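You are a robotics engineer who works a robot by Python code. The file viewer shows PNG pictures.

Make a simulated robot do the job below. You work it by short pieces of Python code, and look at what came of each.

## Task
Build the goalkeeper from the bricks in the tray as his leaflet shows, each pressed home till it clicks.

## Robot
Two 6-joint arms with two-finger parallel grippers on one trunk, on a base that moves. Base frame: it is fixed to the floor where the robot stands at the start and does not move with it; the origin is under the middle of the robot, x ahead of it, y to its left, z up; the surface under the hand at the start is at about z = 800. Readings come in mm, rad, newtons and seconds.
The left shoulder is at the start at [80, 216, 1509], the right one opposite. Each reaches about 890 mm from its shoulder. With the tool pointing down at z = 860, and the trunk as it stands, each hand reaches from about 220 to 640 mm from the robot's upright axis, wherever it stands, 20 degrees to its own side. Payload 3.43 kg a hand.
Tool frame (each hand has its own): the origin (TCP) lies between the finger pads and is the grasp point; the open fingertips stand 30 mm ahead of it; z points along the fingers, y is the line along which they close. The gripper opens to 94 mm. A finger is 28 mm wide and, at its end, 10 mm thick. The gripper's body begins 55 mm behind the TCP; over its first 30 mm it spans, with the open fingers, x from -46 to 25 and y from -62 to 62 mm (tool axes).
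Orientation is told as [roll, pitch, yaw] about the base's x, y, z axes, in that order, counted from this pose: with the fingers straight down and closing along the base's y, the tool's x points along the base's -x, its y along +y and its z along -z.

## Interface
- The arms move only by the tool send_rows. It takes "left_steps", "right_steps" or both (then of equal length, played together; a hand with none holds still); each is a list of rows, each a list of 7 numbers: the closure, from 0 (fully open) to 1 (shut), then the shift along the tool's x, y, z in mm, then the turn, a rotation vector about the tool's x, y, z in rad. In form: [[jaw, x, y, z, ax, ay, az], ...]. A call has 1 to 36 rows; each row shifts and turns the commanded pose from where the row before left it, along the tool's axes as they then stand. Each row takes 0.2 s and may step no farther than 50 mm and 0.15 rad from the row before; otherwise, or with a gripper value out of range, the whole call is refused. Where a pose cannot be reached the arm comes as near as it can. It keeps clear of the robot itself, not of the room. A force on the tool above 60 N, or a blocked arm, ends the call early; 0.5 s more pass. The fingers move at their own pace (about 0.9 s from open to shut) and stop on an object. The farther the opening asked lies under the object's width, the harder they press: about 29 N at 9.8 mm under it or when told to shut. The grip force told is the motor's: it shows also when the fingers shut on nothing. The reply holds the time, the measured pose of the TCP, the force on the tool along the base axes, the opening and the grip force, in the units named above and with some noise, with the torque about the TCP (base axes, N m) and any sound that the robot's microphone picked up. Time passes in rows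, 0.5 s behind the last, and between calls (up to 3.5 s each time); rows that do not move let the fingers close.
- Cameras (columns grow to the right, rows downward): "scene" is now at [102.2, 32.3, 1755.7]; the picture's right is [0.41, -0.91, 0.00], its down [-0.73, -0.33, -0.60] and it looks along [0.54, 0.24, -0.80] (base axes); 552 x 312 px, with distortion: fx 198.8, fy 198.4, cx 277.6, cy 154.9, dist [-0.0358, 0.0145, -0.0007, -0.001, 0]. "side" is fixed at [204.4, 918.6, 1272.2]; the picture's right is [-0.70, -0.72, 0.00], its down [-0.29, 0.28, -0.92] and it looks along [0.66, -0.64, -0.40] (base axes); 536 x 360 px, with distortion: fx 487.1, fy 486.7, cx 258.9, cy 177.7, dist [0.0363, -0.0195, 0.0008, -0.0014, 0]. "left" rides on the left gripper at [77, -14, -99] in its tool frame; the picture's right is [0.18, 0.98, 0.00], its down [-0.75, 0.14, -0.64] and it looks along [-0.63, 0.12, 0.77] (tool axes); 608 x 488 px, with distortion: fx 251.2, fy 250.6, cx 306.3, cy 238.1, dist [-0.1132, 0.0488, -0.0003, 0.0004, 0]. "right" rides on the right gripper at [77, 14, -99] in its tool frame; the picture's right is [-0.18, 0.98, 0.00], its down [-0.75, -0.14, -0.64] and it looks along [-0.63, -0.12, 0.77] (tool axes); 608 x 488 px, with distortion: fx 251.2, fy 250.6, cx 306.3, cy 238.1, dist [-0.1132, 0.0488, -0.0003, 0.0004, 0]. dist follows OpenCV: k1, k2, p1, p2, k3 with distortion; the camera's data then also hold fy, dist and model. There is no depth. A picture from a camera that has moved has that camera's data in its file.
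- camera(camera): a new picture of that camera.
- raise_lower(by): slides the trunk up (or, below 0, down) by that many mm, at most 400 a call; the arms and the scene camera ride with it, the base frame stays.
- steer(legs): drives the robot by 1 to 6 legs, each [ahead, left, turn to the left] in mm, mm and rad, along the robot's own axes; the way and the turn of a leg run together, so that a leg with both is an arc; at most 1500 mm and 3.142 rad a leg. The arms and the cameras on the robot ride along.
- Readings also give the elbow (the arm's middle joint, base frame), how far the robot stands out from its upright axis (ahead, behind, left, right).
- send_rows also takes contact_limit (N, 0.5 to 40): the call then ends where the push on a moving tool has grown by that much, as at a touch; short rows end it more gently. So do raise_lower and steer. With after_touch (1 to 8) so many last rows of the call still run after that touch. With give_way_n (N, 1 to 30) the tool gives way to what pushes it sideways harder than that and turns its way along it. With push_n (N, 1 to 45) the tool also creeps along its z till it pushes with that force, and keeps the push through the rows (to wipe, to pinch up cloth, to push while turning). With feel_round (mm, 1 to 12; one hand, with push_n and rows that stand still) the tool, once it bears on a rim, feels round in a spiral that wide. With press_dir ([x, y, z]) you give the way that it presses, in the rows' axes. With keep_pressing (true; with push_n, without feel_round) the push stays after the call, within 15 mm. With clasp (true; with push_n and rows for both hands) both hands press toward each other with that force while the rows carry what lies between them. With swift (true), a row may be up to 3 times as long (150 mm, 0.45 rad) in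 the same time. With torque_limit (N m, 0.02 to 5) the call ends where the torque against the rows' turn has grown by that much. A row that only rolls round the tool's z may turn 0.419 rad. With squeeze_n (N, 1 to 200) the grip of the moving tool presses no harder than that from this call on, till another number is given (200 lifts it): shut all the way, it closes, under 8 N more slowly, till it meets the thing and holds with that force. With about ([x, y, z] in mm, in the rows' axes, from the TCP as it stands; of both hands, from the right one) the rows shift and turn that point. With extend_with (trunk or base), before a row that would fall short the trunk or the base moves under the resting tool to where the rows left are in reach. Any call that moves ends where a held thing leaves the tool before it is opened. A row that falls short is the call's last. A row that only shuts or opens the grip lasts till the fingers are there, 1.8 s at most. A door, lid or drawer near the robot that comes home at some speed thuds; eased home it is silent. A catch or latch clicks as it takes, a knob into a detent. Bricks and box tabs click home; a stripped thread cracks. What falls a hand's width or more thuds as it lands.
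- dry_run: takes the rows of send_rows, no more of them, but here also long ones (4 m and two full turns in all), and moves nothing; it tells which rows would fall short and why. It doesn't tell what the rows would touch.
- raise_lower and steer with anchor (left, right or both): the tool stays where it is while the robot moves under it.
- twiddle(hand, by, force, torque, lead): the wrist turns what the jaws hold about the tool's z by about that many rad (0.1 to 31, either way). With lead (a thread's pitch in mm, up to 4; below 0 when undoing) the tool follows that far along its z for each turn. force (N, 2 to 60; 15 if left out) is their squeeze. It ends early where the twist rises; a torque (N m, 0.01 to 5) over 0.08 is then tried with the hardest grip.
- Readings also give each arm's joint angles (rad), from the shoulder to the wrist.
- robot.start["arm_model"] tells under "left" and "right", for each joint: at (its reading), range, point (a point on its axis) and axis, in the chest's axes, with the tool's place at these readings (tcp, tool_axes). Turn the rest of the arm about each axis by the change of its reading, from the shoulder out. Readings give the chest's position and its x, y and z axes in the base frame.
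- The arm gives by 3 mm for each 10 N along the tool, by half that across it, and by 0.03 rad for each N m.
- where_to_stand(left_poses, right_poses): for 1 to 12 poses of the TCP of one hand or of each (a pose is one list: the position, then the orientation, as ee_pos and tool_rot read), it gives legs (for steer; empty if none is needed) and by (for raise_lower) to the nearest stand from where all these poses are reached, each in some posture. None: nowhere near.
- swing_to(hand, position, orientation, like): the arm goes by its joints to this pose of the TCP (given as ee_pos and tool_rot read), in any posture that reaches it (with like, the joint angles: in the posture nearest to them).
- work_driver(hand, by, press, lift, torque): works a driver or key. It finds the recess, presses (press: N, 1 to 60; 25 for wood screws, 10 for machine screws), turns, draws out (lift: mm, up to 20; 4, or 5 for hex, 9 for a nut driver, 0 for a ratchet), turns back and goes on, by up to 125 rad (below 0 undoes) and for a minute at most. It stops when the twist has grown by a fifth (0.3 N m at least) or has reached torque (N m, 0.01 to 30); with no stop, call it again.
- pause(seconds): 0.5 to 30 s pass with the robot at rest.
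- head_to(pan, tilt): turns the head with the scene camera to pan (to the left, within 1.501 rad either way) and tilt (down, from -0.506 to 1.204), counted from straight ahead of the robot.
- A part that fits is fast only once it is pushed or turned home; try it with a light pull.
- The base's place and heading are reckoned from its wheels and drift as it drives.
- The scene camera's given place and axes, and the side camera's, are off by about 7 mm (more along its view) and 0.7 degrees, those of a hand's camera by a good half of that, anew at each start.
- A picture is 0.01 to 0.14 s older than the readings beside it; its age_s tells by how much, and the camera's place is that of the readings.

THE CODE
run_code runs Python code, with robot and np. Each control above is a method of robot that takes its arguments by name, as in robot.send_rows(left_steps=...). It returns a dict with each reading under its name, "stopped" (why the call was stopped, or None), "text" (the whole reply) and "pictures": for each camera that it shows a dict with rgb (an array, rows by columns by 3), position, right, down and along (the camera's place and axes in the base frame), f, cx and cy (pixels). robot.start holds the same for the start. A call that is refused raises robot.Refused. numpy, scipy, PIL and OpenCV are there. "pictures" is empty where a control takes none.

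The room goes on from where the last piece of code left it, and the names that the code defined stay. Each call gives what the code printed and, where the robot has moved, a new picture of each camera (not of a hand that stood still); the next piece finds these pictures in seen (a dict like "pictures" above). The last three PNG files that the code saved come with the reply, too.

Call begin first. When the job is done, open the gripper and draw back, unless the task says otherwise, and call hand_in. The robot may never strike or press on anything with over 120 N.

Request:
begin()

```text
The code runs in /workdir/runs/start0.
t: 0.0
left_ee_pos: [393.9, 502.9, 1059.2]
left_tool_rot: [-0.002, -0.001, -0.001]
left_ft_force: [0.7, -0.7, 0.1]
left_torque: [0.01, 0.0, 0.0]
left_gripper_width: 93.9
left_finger_force: 0.1
left_joint angles: [0.742, 0.237, 0.0, 1.77, 0.0, -2.005, -0.742]
left_elbow: [167.6, 293.8, 1165.4]
right_ee_pos: [622.5, -11.1, 1098.5]
right_tool_rot: [0.0, 0.001, 0.0]
right_ft_force: [0.5, 1.1, -0.3]
right_torque: [0.0, 0.0, 0.01]
right_gripper_width: 94.2
right_finger_force: 0.0
right_joint angles: [-0.361, 0.705, 0.0, 1.131, 0.0, -1.836, 0.361]
right_elbow: [326.2, -123.1, 1255.8]
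trunk travel left (down, up): [-840.0, 0.0]
robot x, y, heading: [0.2, -0.2, 0.001]
stands out: [671.0, 332.0, 565.0, 306.0]
chest position: [1.4, -0.3, 1508.0]
chest axes: [[1.0, 0.0, -0.0003], [0.0, 1.0, -0.0001], [0.0003, 0.0001, 1.0]]
head pan, tilt: [0.421, 0.932]
at 0 s; pictures: scene, right, left, side
```

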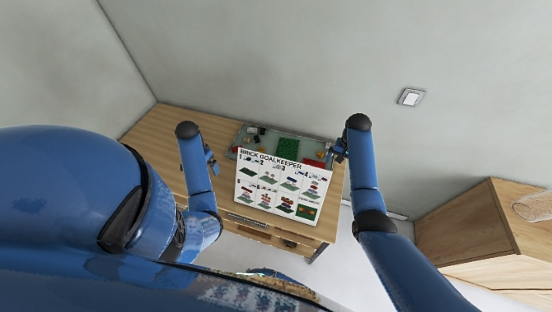

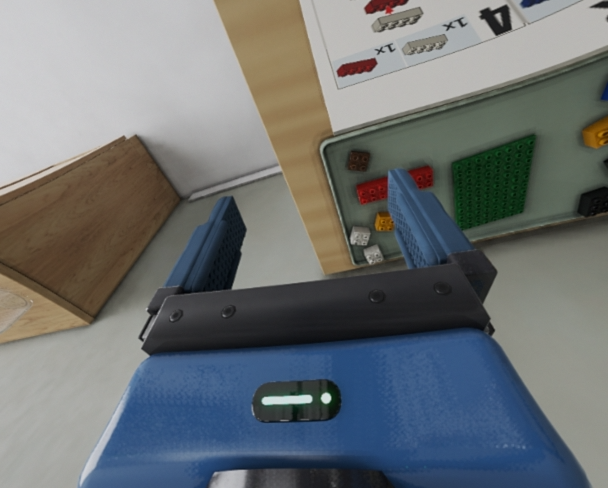

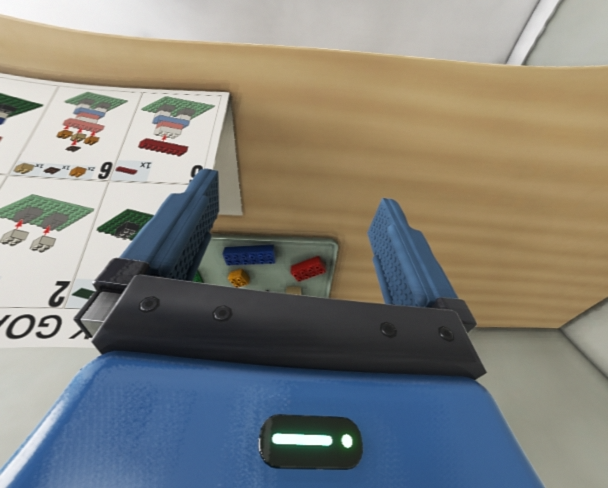

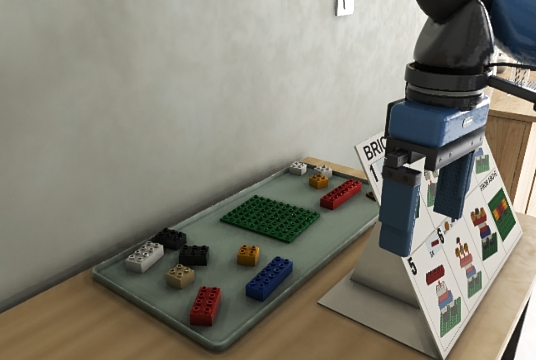

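```python
import numpy as np, cv2, os
from PIL import Image
print(robot.start.keys())
for k,v in robot.start['pictures'].items():
    print(k,{a:(b if a!='rgb' else b.shape) for a,b in v.items()})
print(robot.start['arm_model'])
def save(img,name,s=1,crop=None):
    im=Image.fromarray(img)
    if crop: im=im.crop(crop)
    im=im.resize((int(im.width*s),int(im.height*s)),Image.LANCZOS)
    im.save(name)
P=robot.start['pictures']
save(P['scene']['rgb'],'a.png',7,(215,110,355,250))
save(P['side']['rgb'],'b.png',2.5)
```

```text
dict_keys(['stopped', 'text', 't', 'left_ee_pos', 'left_tool_rot', 'left_ft_force', 'left_torque', 'left_gripper_width', 'left_finger_force', 'left_joint angles', 'left_elbow', 'right_ee_pos', 'right_tool_rot', 'right_ft_force', 'right_torque', 'right_gripper_width', 'right_finger_force', 'right_joint angles', 'right_elbow', 'trunk travel left (down, up)', 'robot x, y, heading', 'stands out', 'chest position', 'chest axes', 'head pan, tilt', 'pictures', 'arm_model'])
scene {'position': array([ 102.2,   32.3, 1755.7]), 'right': array([ 0.4082, -0.9129,  0.    ]), 'down': array([-0.7329, -0.3277, -0.5962]), 'along': array([ 0.5443,  0.2434, -0.8028]), 'f': 198.8, 'cx': 277.6, 'cy': 154.9, 'fy': 198.4, 'dist': array([-0.0358,  0.0145, -0.0007, -0.001 ,  0.    ]), 'model': 'radial', 'age_s': 0.022, 'rgb': (312, 552, 3)}
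right {'position': array([ 544.2,    4.4, 1199.3]), 'right': array([ 1.838e-01,  9.829e-01, -9.000e-04]), 'down': array([ 0.7542, -0.1404,  0.6416]), 'along': array([ 0.6305, -0.1185, -0.7671]), 'f': 251.2, 'cx': 306.3, 'cy': 238.1, 'fy': 250.6, 'dist': array([-0.1132,  0.0488, -0.0003,  0.0004,  0.    ]), 'model': 'radial', 'age_s': 0.032, 'rgb': (488, 608, 3)}
left {'position': array([ 315.6,  489.4, 1160.3]), 'right': array([-1.838e-01,  9.830e-01,  7.000e-04]), 'down': array([0.7546, 0.1406, 0.6408]), 'along': array([ 0.6299,  0.1183, -0.7676]), 'f': 251.2, 'cx': 306.3, 'cy': 238.1, 'fy': 250.6, 'dist': array([-0.1132,  0.0488, -0.0003,  0.0004,  0.    ]), 'model': 'radial', 'age_s': 0.046, 'rgb': (488, 608, 3)}
side {'position': array([ 204.4,  918.6, 1272.2]), 'right': array([-0.6961, -0.7179,  0.    ]), 'down': array([-0.2867,  0.278 , -0.9168]), 'along': array([ 0.6582, -0.6382, -0.3993]), 'f': 487.1, 'cx': 258.9, 'cy': 177.7, 'fy': 486.7, 'dist': array([ 0.0363, -0.0195,  0.0008, -0.0014,  0.    ]), 'model': 'radial', 'age_s': 0.039, 'rgb': (360, 536, 3)}
{'left': {'at': [0.74194, 0.23667, 0.0, 1.76907, 0.0, -2.00591, -0.74194], 'range': [[-1.8675, 1.8675], [-1.15192, 2.16421], [0.0, 0.0], [0.03491, 2.56563], [-2.86234, 2.86234], [-2.00713, 2.00713], [-3.00197, 3.00197]], 'point': [[79.6, 215.5, 102.1], [79.6, 215.5, 0.3], [98.4, 232.7, -105.4], [168.9, 297.3, -343.4], [248.3, 370.1, -334.1], [392.6, 502.4, -243.0], [392.6, 502.4, -313.0]], 'axis': [[-0.0003, -0.0001, 1.0], [0.6758, -0.7371, 0.0001], [0.0, 0.0, 0.0], [0.6758, -0.7371, 0.0001], [-0.6684, -0.6128, -0.4217], [0.6758, -0.7371, 0.0], [-0.0002, -0.0001, 1.0]], 'slides': [False, False, False, False, False, False, False], 'tcp': [392.7, 502.4, -448.0], 'tool_axes': [[-1.0, -0.0001, -0.0002], [-0.0001, 1.0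, 0.0001], [0.0002, 0.0001, -1.0]]}, 'right': {'at': [-0.36128, 0.70476, 0.0, 1.13115, 0.0, -1.83591, 0.36111], 'range': [[-1.8675, 1.8675], [-1.15192, 2.16421], [0.0, 0.0], [0.03491, 2.56563], [-2.86234, 2.86234], [-2.00713, 2.00713], [-3.00197, 3.00197]], 'point': [[79.6, -215.8, 102.1], [79.6, -215.8, 0.2], [145.5, -190.9, -82.6], [325.7, -122.8, -251.8], [426.5, -84.7, -260.9], [621.5, -11.0, -204.2], [621.5, -11.0, -274.2]], 'axis': [[0.0003, 0.0001, -1.0], [0.3535, -0.9354, 0.0], [0.0, 0.0, 0.0], [0.3535, -0.9354, 0.0], [0.9027, 0.3411, 0.2623], [0.3535, -0.9354, 0.0], [0.0003, 0.0001, -1.0]], 'slides': [False, False, False, False, False, False, False], 'tcp': [621.5, -11.0, -409.2], 'tool_axes': [[-1.0, -0.0001, -0.0003], [-0.0001, 1.0, 0.0001], [0.0003, 0.0001, -1.0]]}}
at 0 s; pictures: a.png, b.png
```

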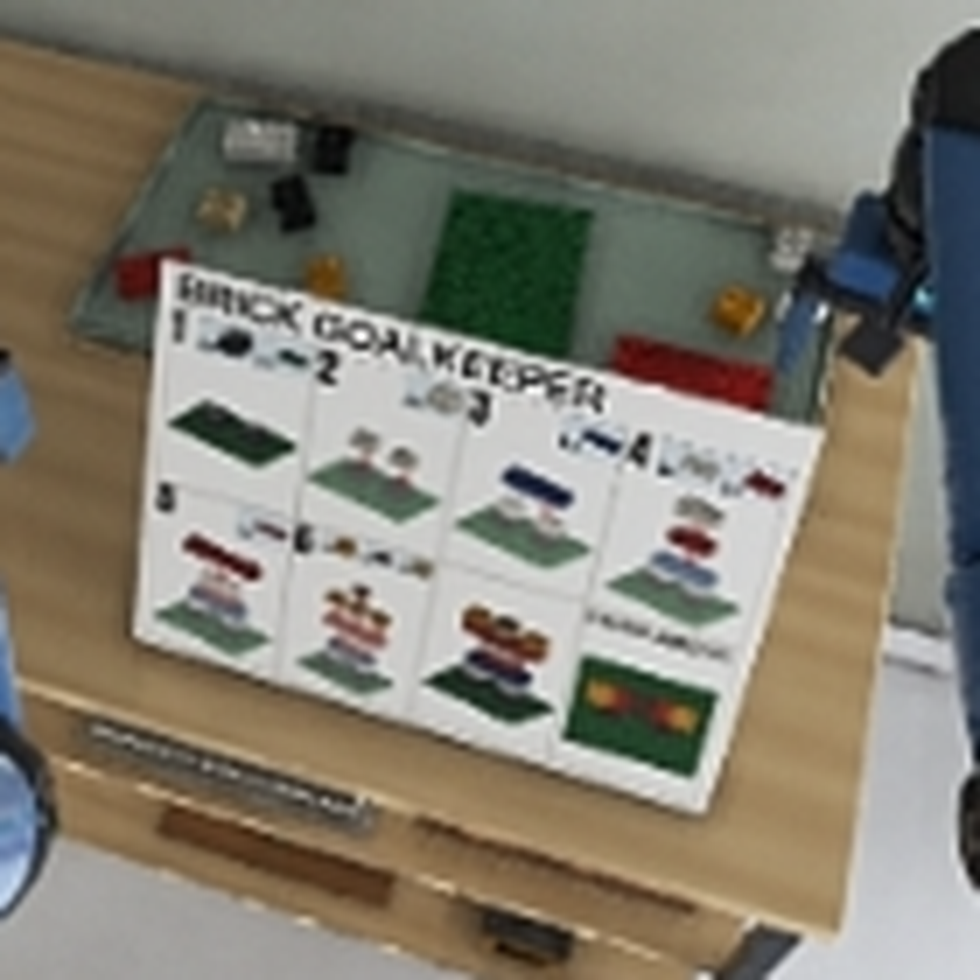

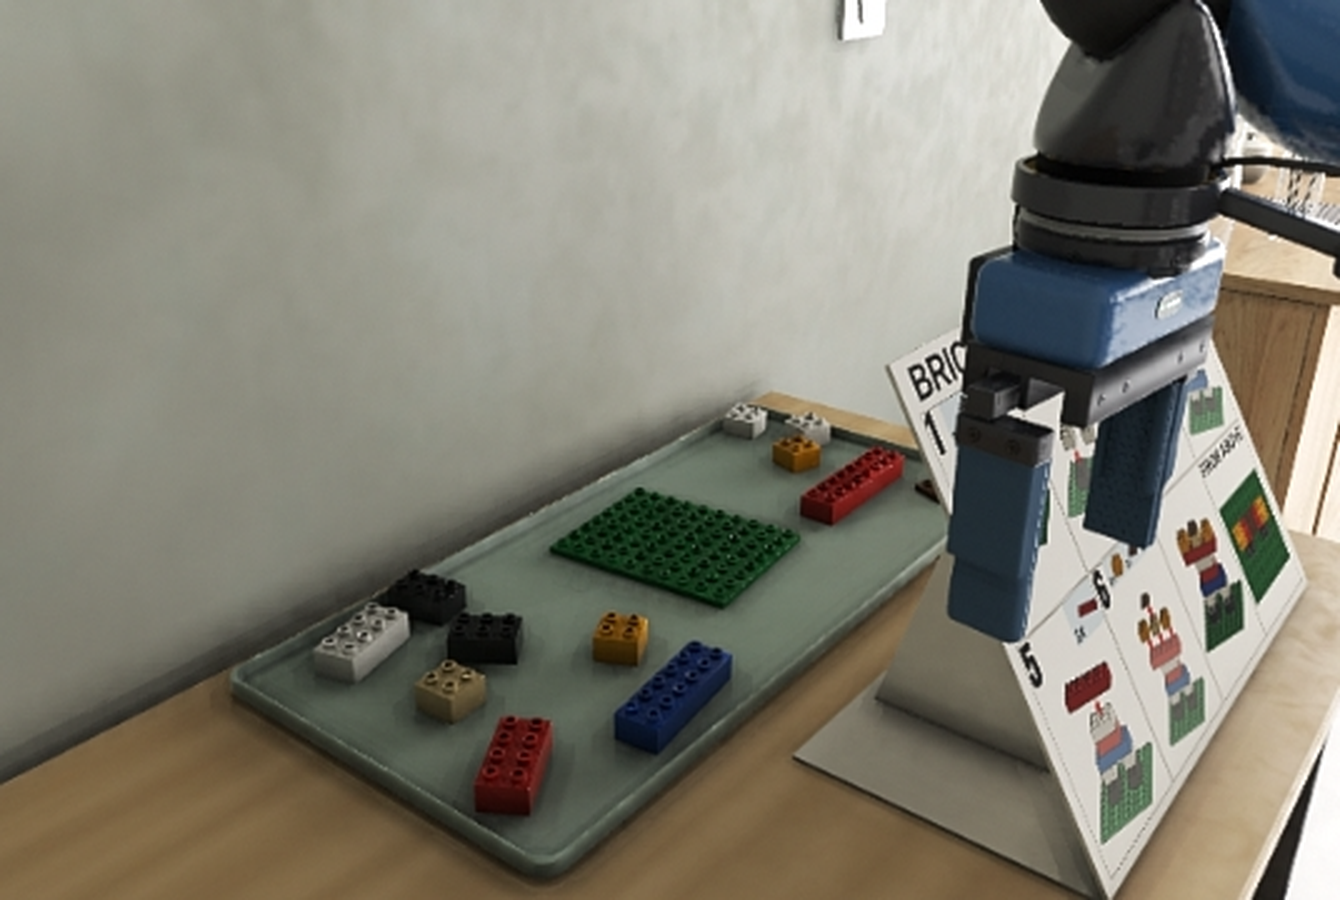

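```python
from scipy.spatial.transform import Rotation as Rot
np.set_printoptions(precision=2,suppress=True,linewidth=160)
R0=np.array([[-1,0,0],[0,1,0],[0,0,-1.]])
def rpy2R(rpy): return Rot.from_euler('xyz',rpy).as_matrix()@R0
def R2rpy(R): return Rot.from_matrix(R@R0.T).as_euler('xyz')
def Kof(p): return np.array([[p['f'],0,p['cx']],[0,p['fy'],p['cy']],[0,0,1.]])
def Rc(p): return np.array([p['right'],p['down'],p['along']]).T
def ray(p,uv):
    uv=np.array(uv,float).reshape(-1,1,2)
    n=cv2.undistortPointsIter(uv,Kof(p),np.array(p['dist']),None,None,(3,50,1e-9)).reshape(-1,2)
    d=np.c_[n,np.ones(len(n))]@Rc(p).T
    return d/np.linalg.norm(d,axis=1)[:,None]
def onz(p,uv,z):
    d=ray(p,uv); t=(z-p['position'][2])/d[:,2]
    return (p['position']+d*t[:,None]).squeeze()
def proj(p,X):
    X=np.array(X,float).reshape(-1,3)
    c=(X-p['position'])@Rc(p)
    x=c[:,0]/c[:,2];y=c[:,1]/c[:,2];k1,k2,p1,p2,k3=p['dist'];r2=x*x+y*y
    f=1+k1*r2+k2*r2*r2+k3*r2**3
    xd=x*f+2*p1*x*y+p2*(r2+2*x*x); yd=y*f+p1*(r2+2*y*y)+2*p2*x*y
    return np.c_[xd*p['f']+p['cx'],yd*p['fy']+p['cy']]
def tri(obs):
    A=np.zeros((3,3));b=np.zeros(3);L=[]
    for p,uv in obs:
        d=ray(p,uv)[0];M=np.eye(3)-np.outer(d,d);A+=M;b+=M@p['position'];L.append((M,p['position']))
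    X=np.linalg.solve(A,b)
    return X,[round(float(np.linalg.norm(M@(X-o))),1) for M,o in L]
sc=lambda x,y:(215+x/7-.43,110+y/7-.43)
sd=lambda x,y:(x/2.5-.3,y/2.5-.3)
S,D=P['scene'],P['side']
print('leaf TL',tri([(S,sc(162,260)),(D,sd(889,364))]))
print('leaf BL',tri([(S,sc(134,636)),(D,sd(1108,897)),(P['left'],(230,92))]))
print('leaf BR',tri([(S,sc(706,810)),(D,sd(1306,580))]))
print('leaf TR',onz(S,sc(824,430),1040))
print('plate far left',tri([(S,sc(455,190)),(D,sd(552,547)),(P['right'],(526,210))]))
print('plate far right',tri([(S,sc(594,210)),(D,sd(640,492)),(P['right'],(459,232))]))
print('plate near right',tri([(D,sd(800,537)),(P['right'],(451,163))]))
print('plate near left',tri([(D,sd(724,603)),(P['right'],(535,134))]))
print('tray NL',tri([(S,sc(68,338)),(D,sd(545,870)),(P['left'],(338,238))]))
print('tray FL',tri([(S,sc(200,98)),(D,sd(232,678))]))
for n,uv in dict(tFR=sc(922,340),tNR=sc(836,936),tN=sc(0,680),wall=sc(0,40),wall2=sc(200,85)).items(): print(n,onz(S,uv,800))
print('foot',onz(D,sd(795,757),800))
```

```text
leaf TL (array([ 539.63,  423.63, 1063.02]), [0.9, 0.9])
leaf BL (array([388.73, 405.53, 804.39]), [2.1, 1.7, 3.4])
leaf BR (array([441.4 , -13.27, 802.71]), [0.7, 0.7])
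leaf TR [ 604.3     2.56 1040.  ]
plate far left (array([875.12, 372.86, 810.59]), [8.0, 2.8, 6.5])
plate far right (array([906.03, 249.04, 808.84]), [7.2, 4.0, 6.2])
plate near right (array([750.89, 214.76, 805.23]), [0.9, 0.9])
plate near left (array([721.13, 339.31, 807.96]), [0.5, 0.5])
tray NL (array([603.61, 603.48, 800.03]), [2.5, 5.1, 2.7])
tray FL (array([891.32, 639.92, 804.73]), [1.5, 1.5])
tFR [894.82 -60.67 800.  ]
tNR [ 397.85 -115.87  800.  ]
tN [323.06 478.73 800.  ]
wall [887.17 870.7  800.  ]
wall2 [912.78 653.2  800.  ]
foot [577.77 431.52 800.  ]
at 0 s; pictures: none, as the robot has not moved
```

```python
last=robot.start
def upd(r):
    global last
    if 'left_ee_pos' in r: last=r
    return r
def pose(h,r=None):
    r=r or last
    return np.array(r[h+'_ee_pos'],float),rpy2R(r[h+'_tool_rot'])
def mkrows(p0,Ra,p1,Rb,jaw,step=30,astep=0.1,nmin=1):
    rv=Rot.from_matrix(Ra.T@Rb).as_rotvec()
    n=int(max(nmin,np.ceil(np.linalg.norm(p1-p0)/step),np.ceil(np.linalg.norm(rv)/astep)))
    rows=[];R=Ra.copy();dR=Rot.from_rotvec(rv/n).as_matrix()
    for i in range(n):
        rows.append([float(jaw)]+[float(x) for x in R.T@((p1-p0)/n)]+[float(x) for x in rv/n]);R=R@dR
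    return rows
JAW={'left':0.,'right':0.}
def brief(r,h):
    print(h,'t',r['t'],'pos',r[h+'_ee_pos'],'rot',r[h+'_tool_rot'],'F',r[h+'_ft_force'],'T',r[h+'_torque'],'w',r[h+'_gripper_width'],'gf',r[h+'_finger_force'],'elb',r[h+'_elbow'],'stop',r['stopped'])
    for l in r['text'].split('\n'):
        if any(w in l.lower() for w in ('sound','click','short','heard','felt','thud')): print('   >>',l)
def dry(h,p1,Rb):
    p0,Ra=pose(h)
    r=robot.dry_run(**{h+'_steps':mkrows(p0,Ra,np.array(p1,float),Rb,JAW[h],45,0.14)})
    return r['text']
ims=[]
for pan,tilt in [(0,1.2),(-0.8,0.9),(0.9,0.9),(0.3,0.9)]:
    r=upd(robot.head_to(pan=pan,tilt=tilt))
    c=robot.camera(camera='scene')['pictures']['scene'];ims.append(c)
print(r['text'])
save(np.vstack([np.hstack([ims[0]['rgb'],ims[1]['rgb']]),np.hstack([ims[2]['rgb'],ims[3]['rgb']])]),'a.png',1.6)
```

```text
t: 6.3
left_ee_pos: [393.9, 502.9, 1059.2]
left_tool_rot: [-0.002, -0.001, -0.001]
left_ft_force: [-0.2, 0.9, 0.0]
left_torque: [-0.04, 0.01, -0.01]
left_gripper_width: 93.9
left_finger_force: 0.1
left_joint angles: [0.742, 0.237, 0.0, 1.77, 0.0, -2.005, -0.742]
left_elbow: [167.6, 293.8, 1165.4]
right_ee_pos: [622.5, -11.1, 1098.4]
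right_tool_rot: [0.0, 0.001, 0.0]
right_ft_force: [0.6, -0.4, 1.2]
right_torque: [0.04, 0.02, 0.02]
right_gripper_width: 94.2
right_finger_force: 0.1
right_joint angles: [-0.361, 0.705, 0.0, 1.131, 0.0, -1.836, 0.361]
right_elbow: [326.2, -123.1, 1255.8]
trunk travel left (down, up): [-840.0, 0.0]
robot x, y, heading: [0.2, -0.2, 0.001]
stands out: [671.0, 332.0, 565.0, 306.0]
chest position: [1.4, -0.4, 1508.0]
chest axes: [[1.0, 0.0, -0.0003], [0.0, 1.0, -0.0001], [0.0003, 0.0001, 1.0]]
head pan, tilt: [0.302, 0.901]
at 6 s; pictures: scene, side, a.png
```

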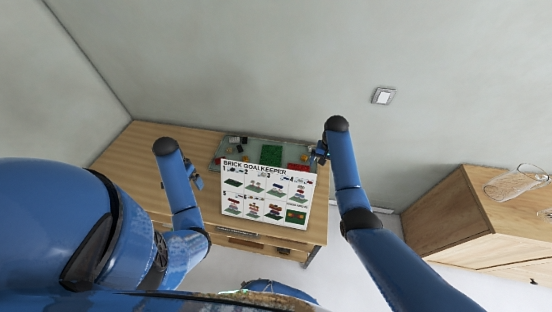

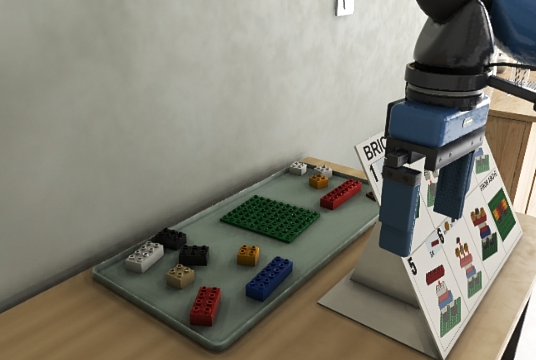

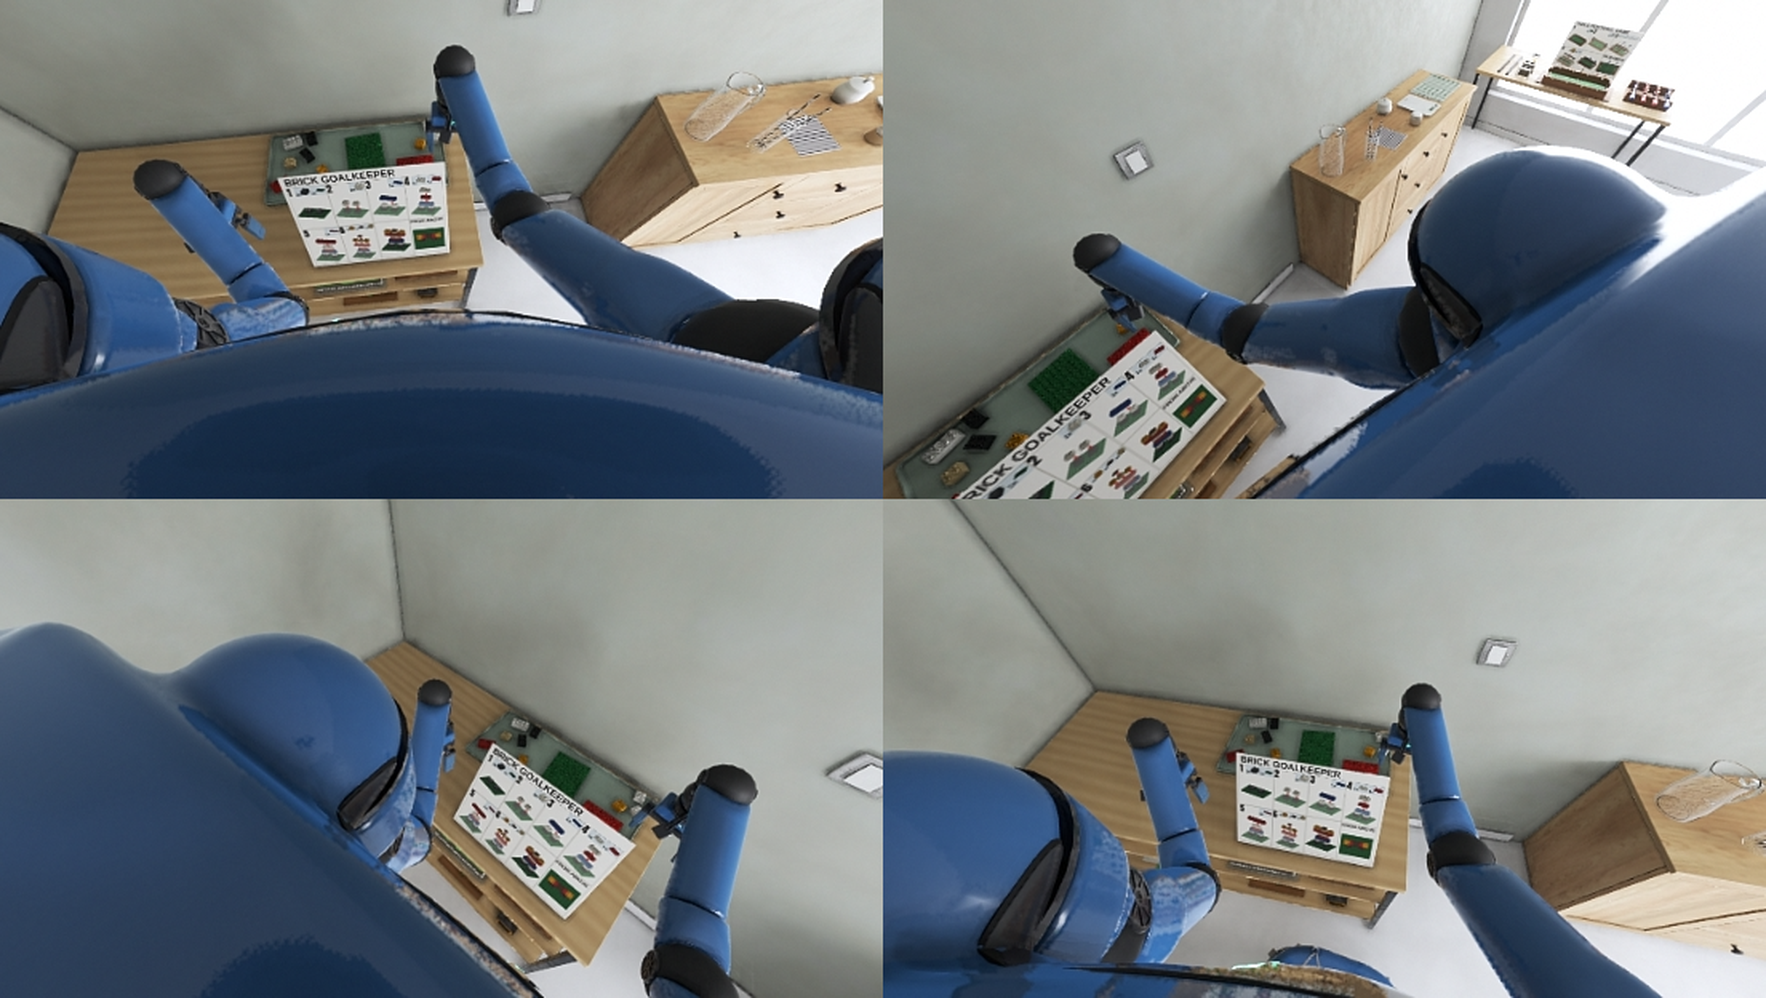

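```python
TH=np.radians(7.2)
def Rz(a): return Rot.from_rotvec([0,0,a]).as_matrix()
def Ry(a): return Rot.from_rotvec([0,a,0]).as_matrix()
def Rx(a): return Rot.from_rotvec([a,0,0]).as_matrix()
def T2B(p): return Rz(TH)@np.array(p,float)
def B2T(p): return np.array(p,float)@Rz(TH)
AM=robot.start['arm_model']
def fk(h,q):
    m=AM[h];R=np.eye(3);t=np.zeros(3);pts=[]
    for i in range(7):
        a=np.array(m['axis'][i],float);p=np.array(m['point'][i],float)
        pts.append(R@p+t)
        if np.linalg.norm(a)<.5: continue
        Ri=Rot.from_rotvec(a/np.linalg.norm(a)*(q[i]-m['at'][i])).as_matrix()
        t=t+R@(p-Ri@p);R=R@Ri
    return R@np.array(m['tcp'])+t,R@np.array(m['tool_axes']).T,np.array(pts)
for k in range(4): pass
c=ims[3]
for z in (150,250,350): print('base front',z,onz(c,[(279,279),(245,288),(315,298)],z))
print('sideboard',B2T(onz(ims[0],[(582/1.6,200/1.6),(640/1.6,245/1.6)],0)), B2T(onz(ims[1],[((1305-883)/1.6,265/1.6),((1345-883)/1.6,290/1.6)],0)))
print('table',B2T(onz(ims[0],[(458/1.6,117/1.6),(483/1.6,265/1.6),(76/1.6,150/1.6),(200/1.6,287/1.6)],800)))
def toolR(yaw,pitch): return Rz(yaw)@Ry(-pitch)@R0
Rl=toolR(TH,np.radians(40)); print(Rl)
tgt=T2B([470,270,1055])
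print(tgt,dry('left',tgt,Rl))
```

```text
base front 150 [[ 273.27   64.97  150.  ]
 [ 153.29  269.96  150.  ]
 [ 238.89 -195.87  150.  ]]
base front 250 [[ 262.95   62.43  250.  ]
 [ 150.44  254.67  250.  ]
 [ 230.72 -182.19  250.  ]]
base front 350 [[ 252.64   59.89  350.  ]
 [ 147.58  239.38  350.  ]
 [ 222.54 -168.51  350.  ]]
sideboard [[  970.63  -994.8      0.  ]
 [  630.42 -1256.34     0.  ]] [[ 946.   -973.93    0.  ]
 [ 617.38 -975.82    0.  ]]
table [[ 972.2  -175.63  800.  ]
 [ 378.36 -169.06  800.  ]
 [1000.03 1232.7   800.  ]
 [ 415.19  700.21  800.  ]]
[[-0.76 -0.13  0.64]
 [-0.1   0.99  0.08]
 [-0.64  0.   -0.77]]
[ 432.45  326.78 1055.  ] every row is in reach
at 6 s; pictures: scene, side
```

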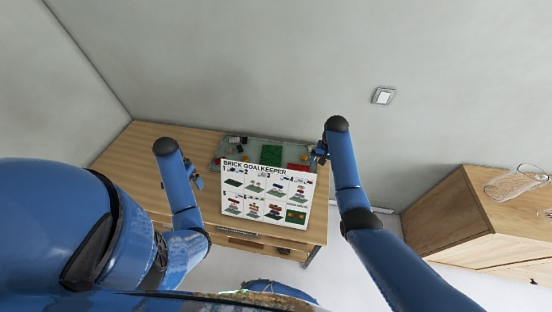

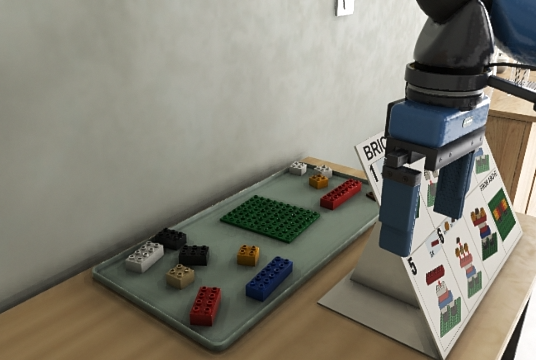

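```python
def send(h,rows,**kw):
    r=None
    for i in range(0,len(rows),36):
        r=upd(robot.send_rows(**{h+'_steps':rows[i:i+36]},**kw))
        if r['stopped']: break
    JAW[h]=rows[-1][0]
    return r
def move(h,p1,Rb=None,jaw=None,step=25,astep=0.08,quiet=False,**kw):
    p0,Ra=pose(h)
    if Rb is None: Rb=Ra
    if jaw is None: jaw=JAW[h]
    r=send(h,mkrows(p0,Ra,np.array(p1,float),Rb,jaw,step,astep),**kw)
    if not quiet or r['stopped']: brief(r,h)
    return r
def cam(c): return robot.camera(camera=c)['pictures'][c]
r=move('left',tgt,Rl,contact_limit=None) if False else move('left',tgt,Rl)
print(r['text'])
L1=cam('left')
save(L1['rgb'][::-1,::-1].copy(),'a.png',2.5)
```

```text
left t 8.7 pos [431.0, 326.7, 1055.2] rot [0.006, -0.699, 0.127] F [0.4, -0.2, 0.7] T [0.03, 0.03, 0.02] w 93.9 gf 0.1 elb [11.9, 185.2, 1154.5] stop None
t: 8.7
left_ee_pos: [431.0, 326.7, 1055.2]
left_tool_rot: [0.006, -0.699, 0.127]
left_ft_force: [0.4, -0.2, 0.7]
left_torque: [0.03, 0.03, 0.02]
left_gripper_width: 93.9
left_finger_force: 0.1
left_joint angles: [0.4, -0.309, 0.0, 2.187, 0.182, -1.201, -0.278]
left_elbow: [11.9, 185.2, 1154.5]
right_ee_pos: [622.7, -11.0, 1098.2]
right_tool_rot: [0.0, 0.001, 0.0]
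right_ft_force: [-0.3, -0.3, 0.3]
right_torque: [0.03, -0.01, 0.02]
right_gripper_width: 94.2
right_finger_force: 0.1
right_joint angles: [-0.361, 0.705, 0.0, 1.127, 0.0, -1.834, 0.361]
right_elbow: [326.2, -123.1, 1255.8]
left joints allow a turn about the tool's z of: [2.618, -3.142]
trunk travel left (down, up): [-840.0, 0.0]
robot x, y, heading: [0.2, -0.2, 0.001]
stands out: [671.0, 332.0, 389.0, 306.0]
chest position: [1.3, -0.4, 1508.0]
chest axes: [[1.0, 0.0, -0.0002], [0.0, 1.0, -0.0001], [0.0002, 0.0001, 1.0]]
head pan, tilt: [0.302, 0.901]
at 9 s; pictures: scene, left, side, a.png
```

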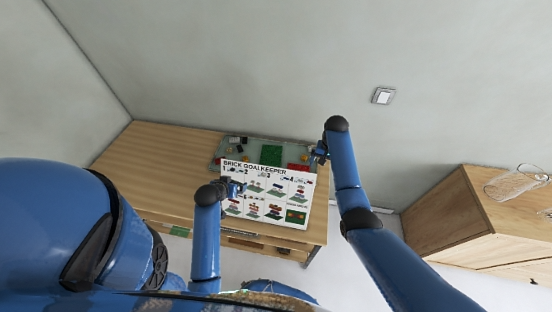

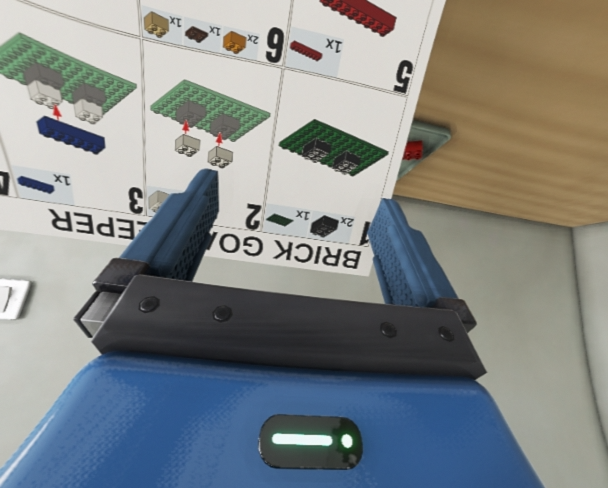

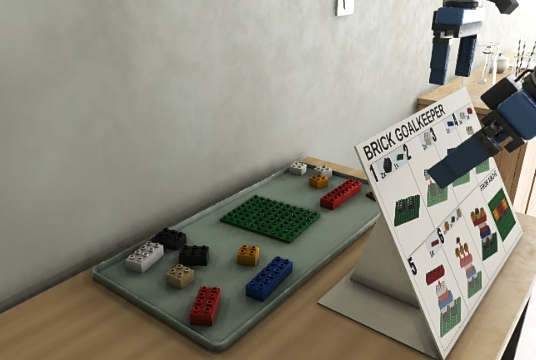

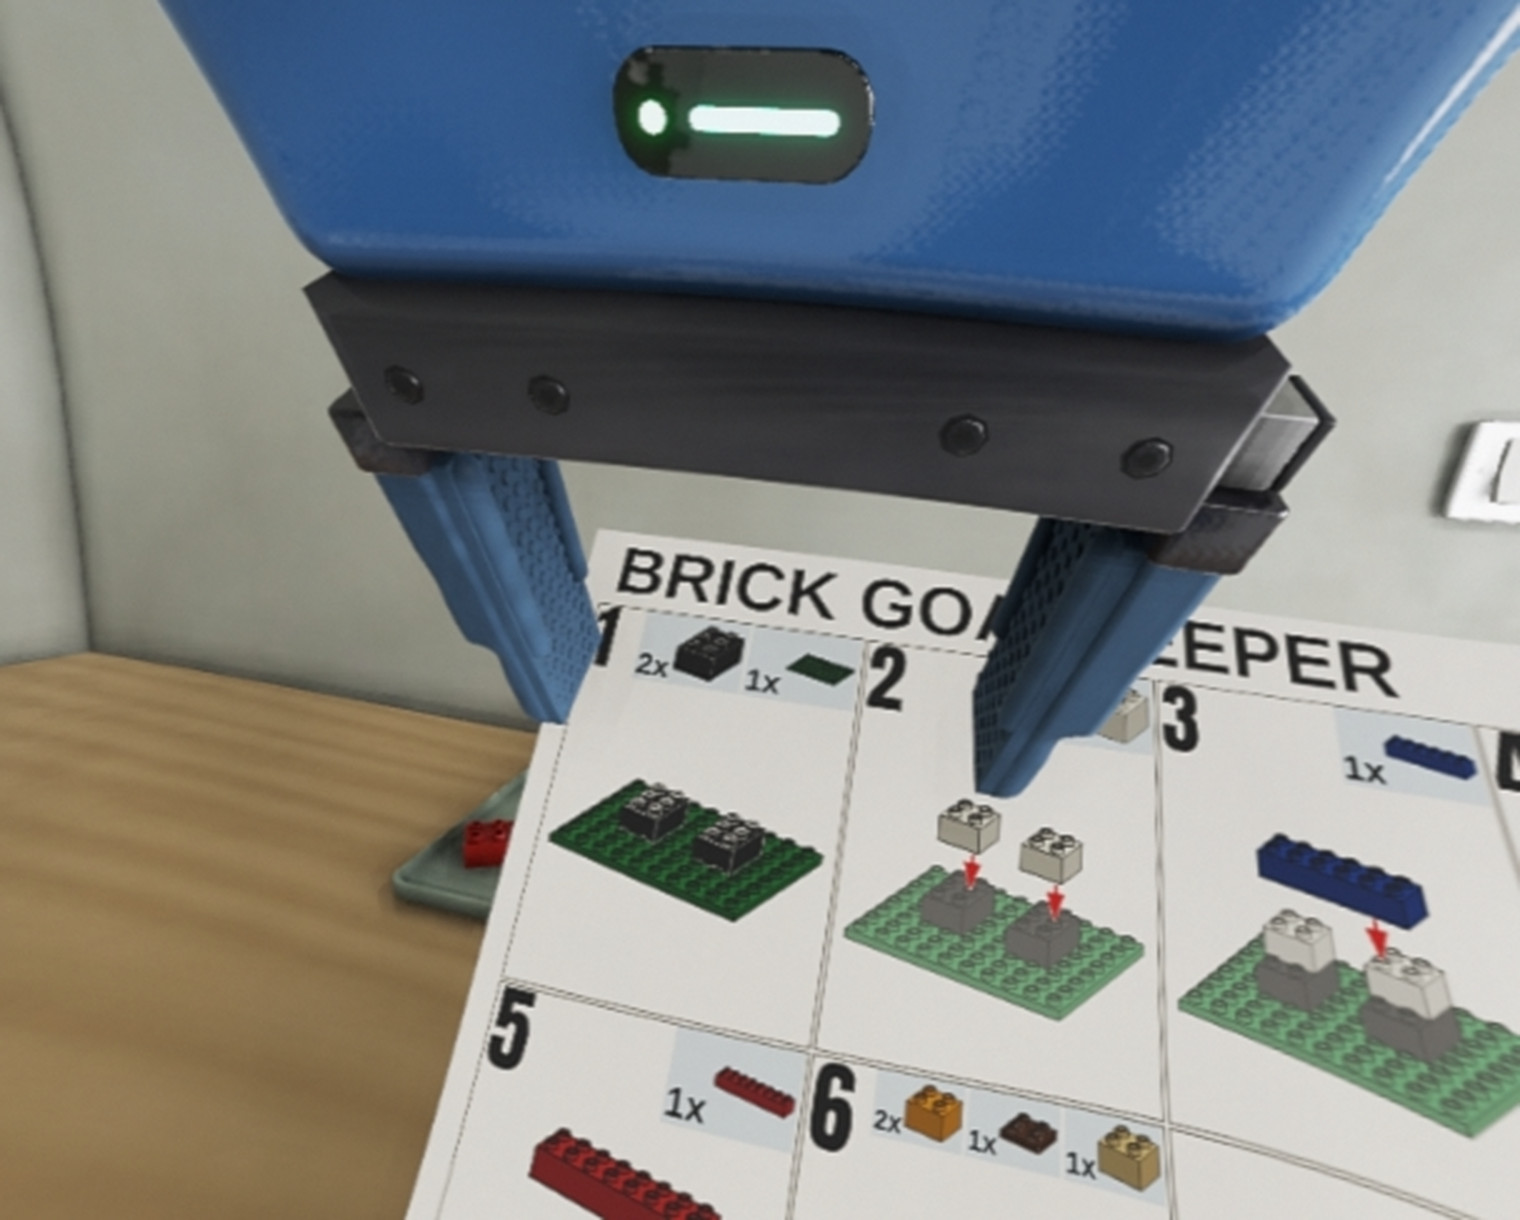

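```python
LO=T2B([436,353,803]);LA=T2B([0,-1,0]);LB=T2B([0.505,0,0.863]);LN=np.cross(LA,LB)
print(LN)
def camavg(c,n=4):
    ps=[cam(c) for i in range(n)]
    p=dict(ps[-1]);p['rgb']=np.mean([q['rgb'].astype(float) for q in ps],0).round().astype(np.uint8)
    for k in ('position','right','down','along'): p[k]=np.mean([q[k] for q in ps],0)
    return p
def rect(p,O,A,B,a0,a1,b0,b1,s):
    a=np.arange(a0,a1,1/s);b=np.arange(b1,b0,-1/s)
    aa,bb=np.meshgrid(a,b)
    X=O+aa[...,None]*A+bb[...,None]*B
    uv=proj(p,X.reshape(-1,3)).reshape(*aa.shape,2).astype(np.float32)
    return cv2.remap(p['rgb'],uv[...,0],uv[...,1],cv2.INTER_CUBIC)
def leafpose(a,b,d,pitch=40):
    R=toolR(TH,np.radians(pitch))
    C=LO+a*LA+b*LB+d*LN
    return C-R@np.array([77,-14,-99]),R
L1=camavg('left')
print('cam in leaf',[(L1['position']-LO)@x for x in (LA,LB,LN)])
p,R=leafpose(290,205,200);print(p,dry('left',p,R))
move('left',p,R)
L2=camavg('left')
save(rect(L1,LO,LA,LB,-20,260,100,310,5),'a.png')
save(rect(L2,LO,LA,LB,160,440,100,310,5),'b.png')
```

```text
[-0.86 -0.11  0.51]
cam in leaf [np.float64(98.39936219618819), np.float64(195.26455504742617), np.float64(219.06767087934904)]
[ 476.04  137.75 1054.57] every row is in reach
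left t 10.8 pos [475.5, 137.4, 1057.1] rot [-0.003, -0.7, 0.126] F [0.1, -0.3, -0.3] T [0.02, 0.01, 0.01] w 93.9 gf 0.1 elb [51.7, 227.4, 1143.8] stop None
at 11 s; pictures: scene, left, side, a.png, b.png
```

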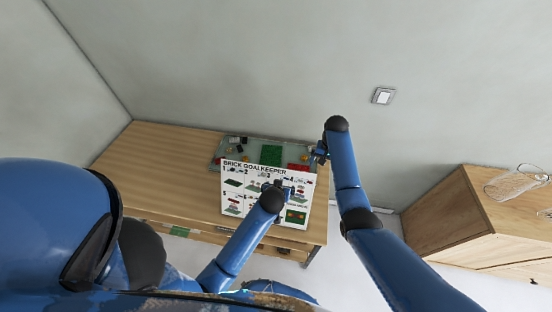

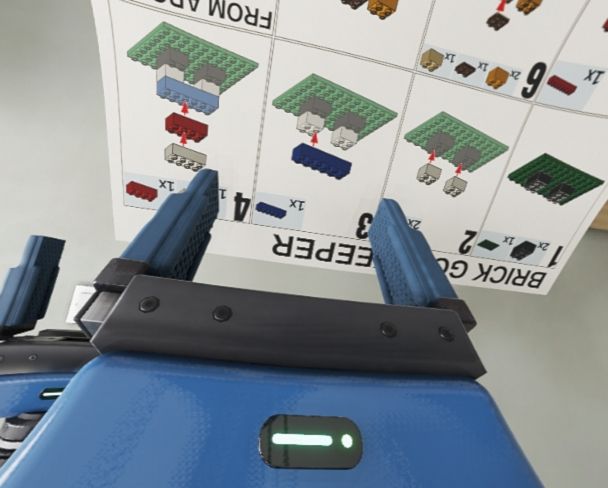

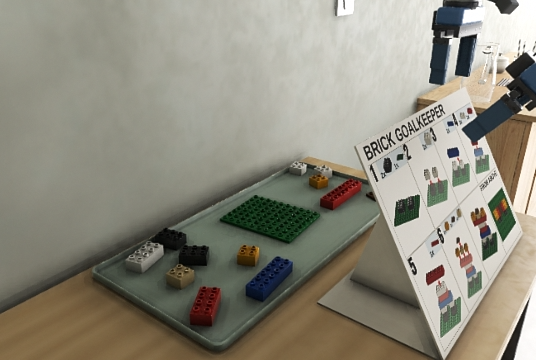

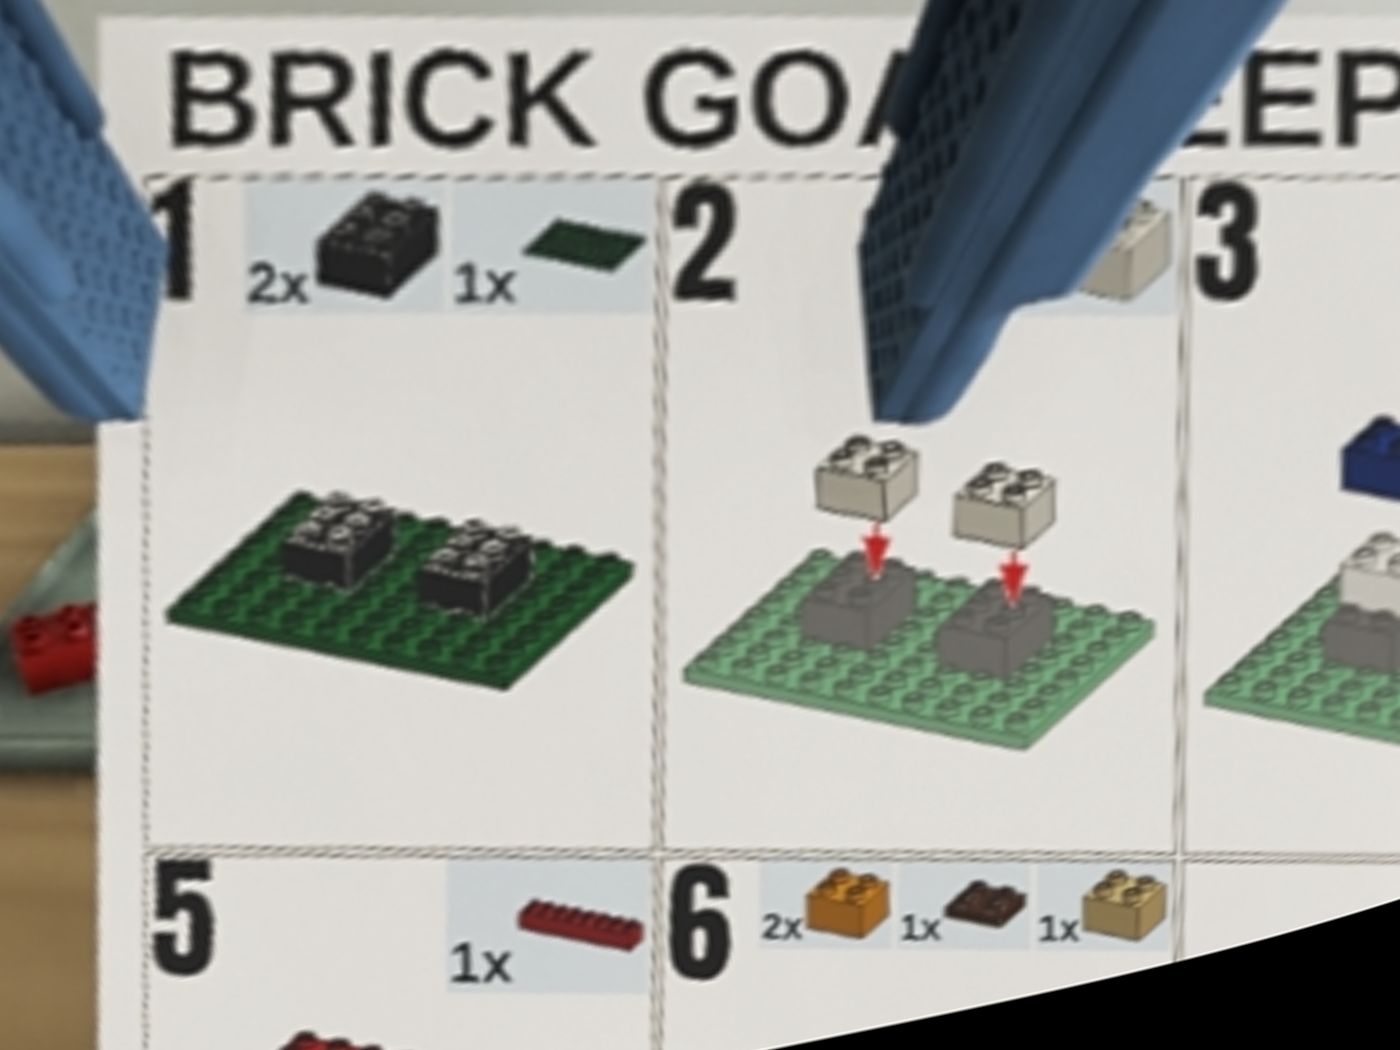

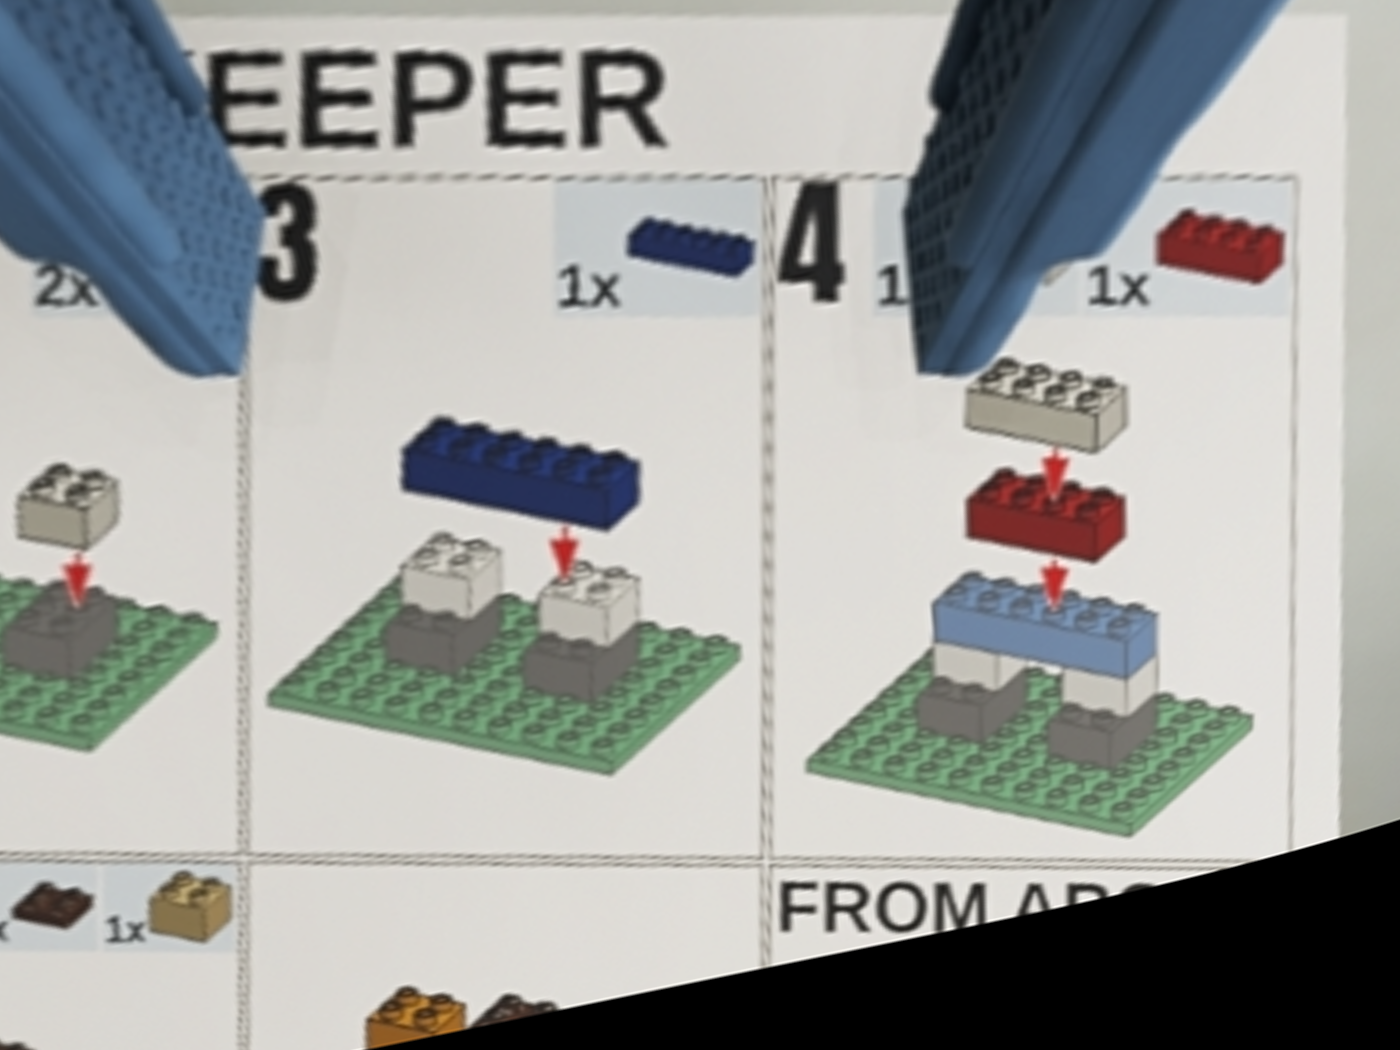

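```python
p,R=leafpose(320,70,195);print(p,dry('left',p,R))
move('left',p,R)
L3=camavg('left')
p,R=leafpose(110,70,195);print(p,dry('left',p,R))
move('left',p,R)
L4=camavg('left')
save(rect(L3,LO,LA,LB,200,430,-5,150,7),'a.png')
save(rect(L4,LO,LA,LB,-5,225,-5,150,7),'b.png')
```

```text
[416.44  99.98 935.54] every row is in reach
left t 12.5 pos [414.2, 101.7, 935.2] rot [-0.004, -0.693, 0.128] F [-1.0, 0.1, -0.1] T [-0.02, -0.03, 0.01] w 93.9 gf 0.2 elb [18.5, 255.0, 1149.8] stop None
[390.12 308.33 935.54] every row is in reach
left t 14.7 pos [392.4, 302.6, 935.4] rot [0.003, -0.696, 0.117] F [-0.5, 0.0, -0.3] T [-0.01, -0.02, -0.01] w 93.9 gf 0.0 elb [-29.1, 169.7, 1164.1] stop None
at 15 s; pictures: scene, left, side, a.png, b.png
```

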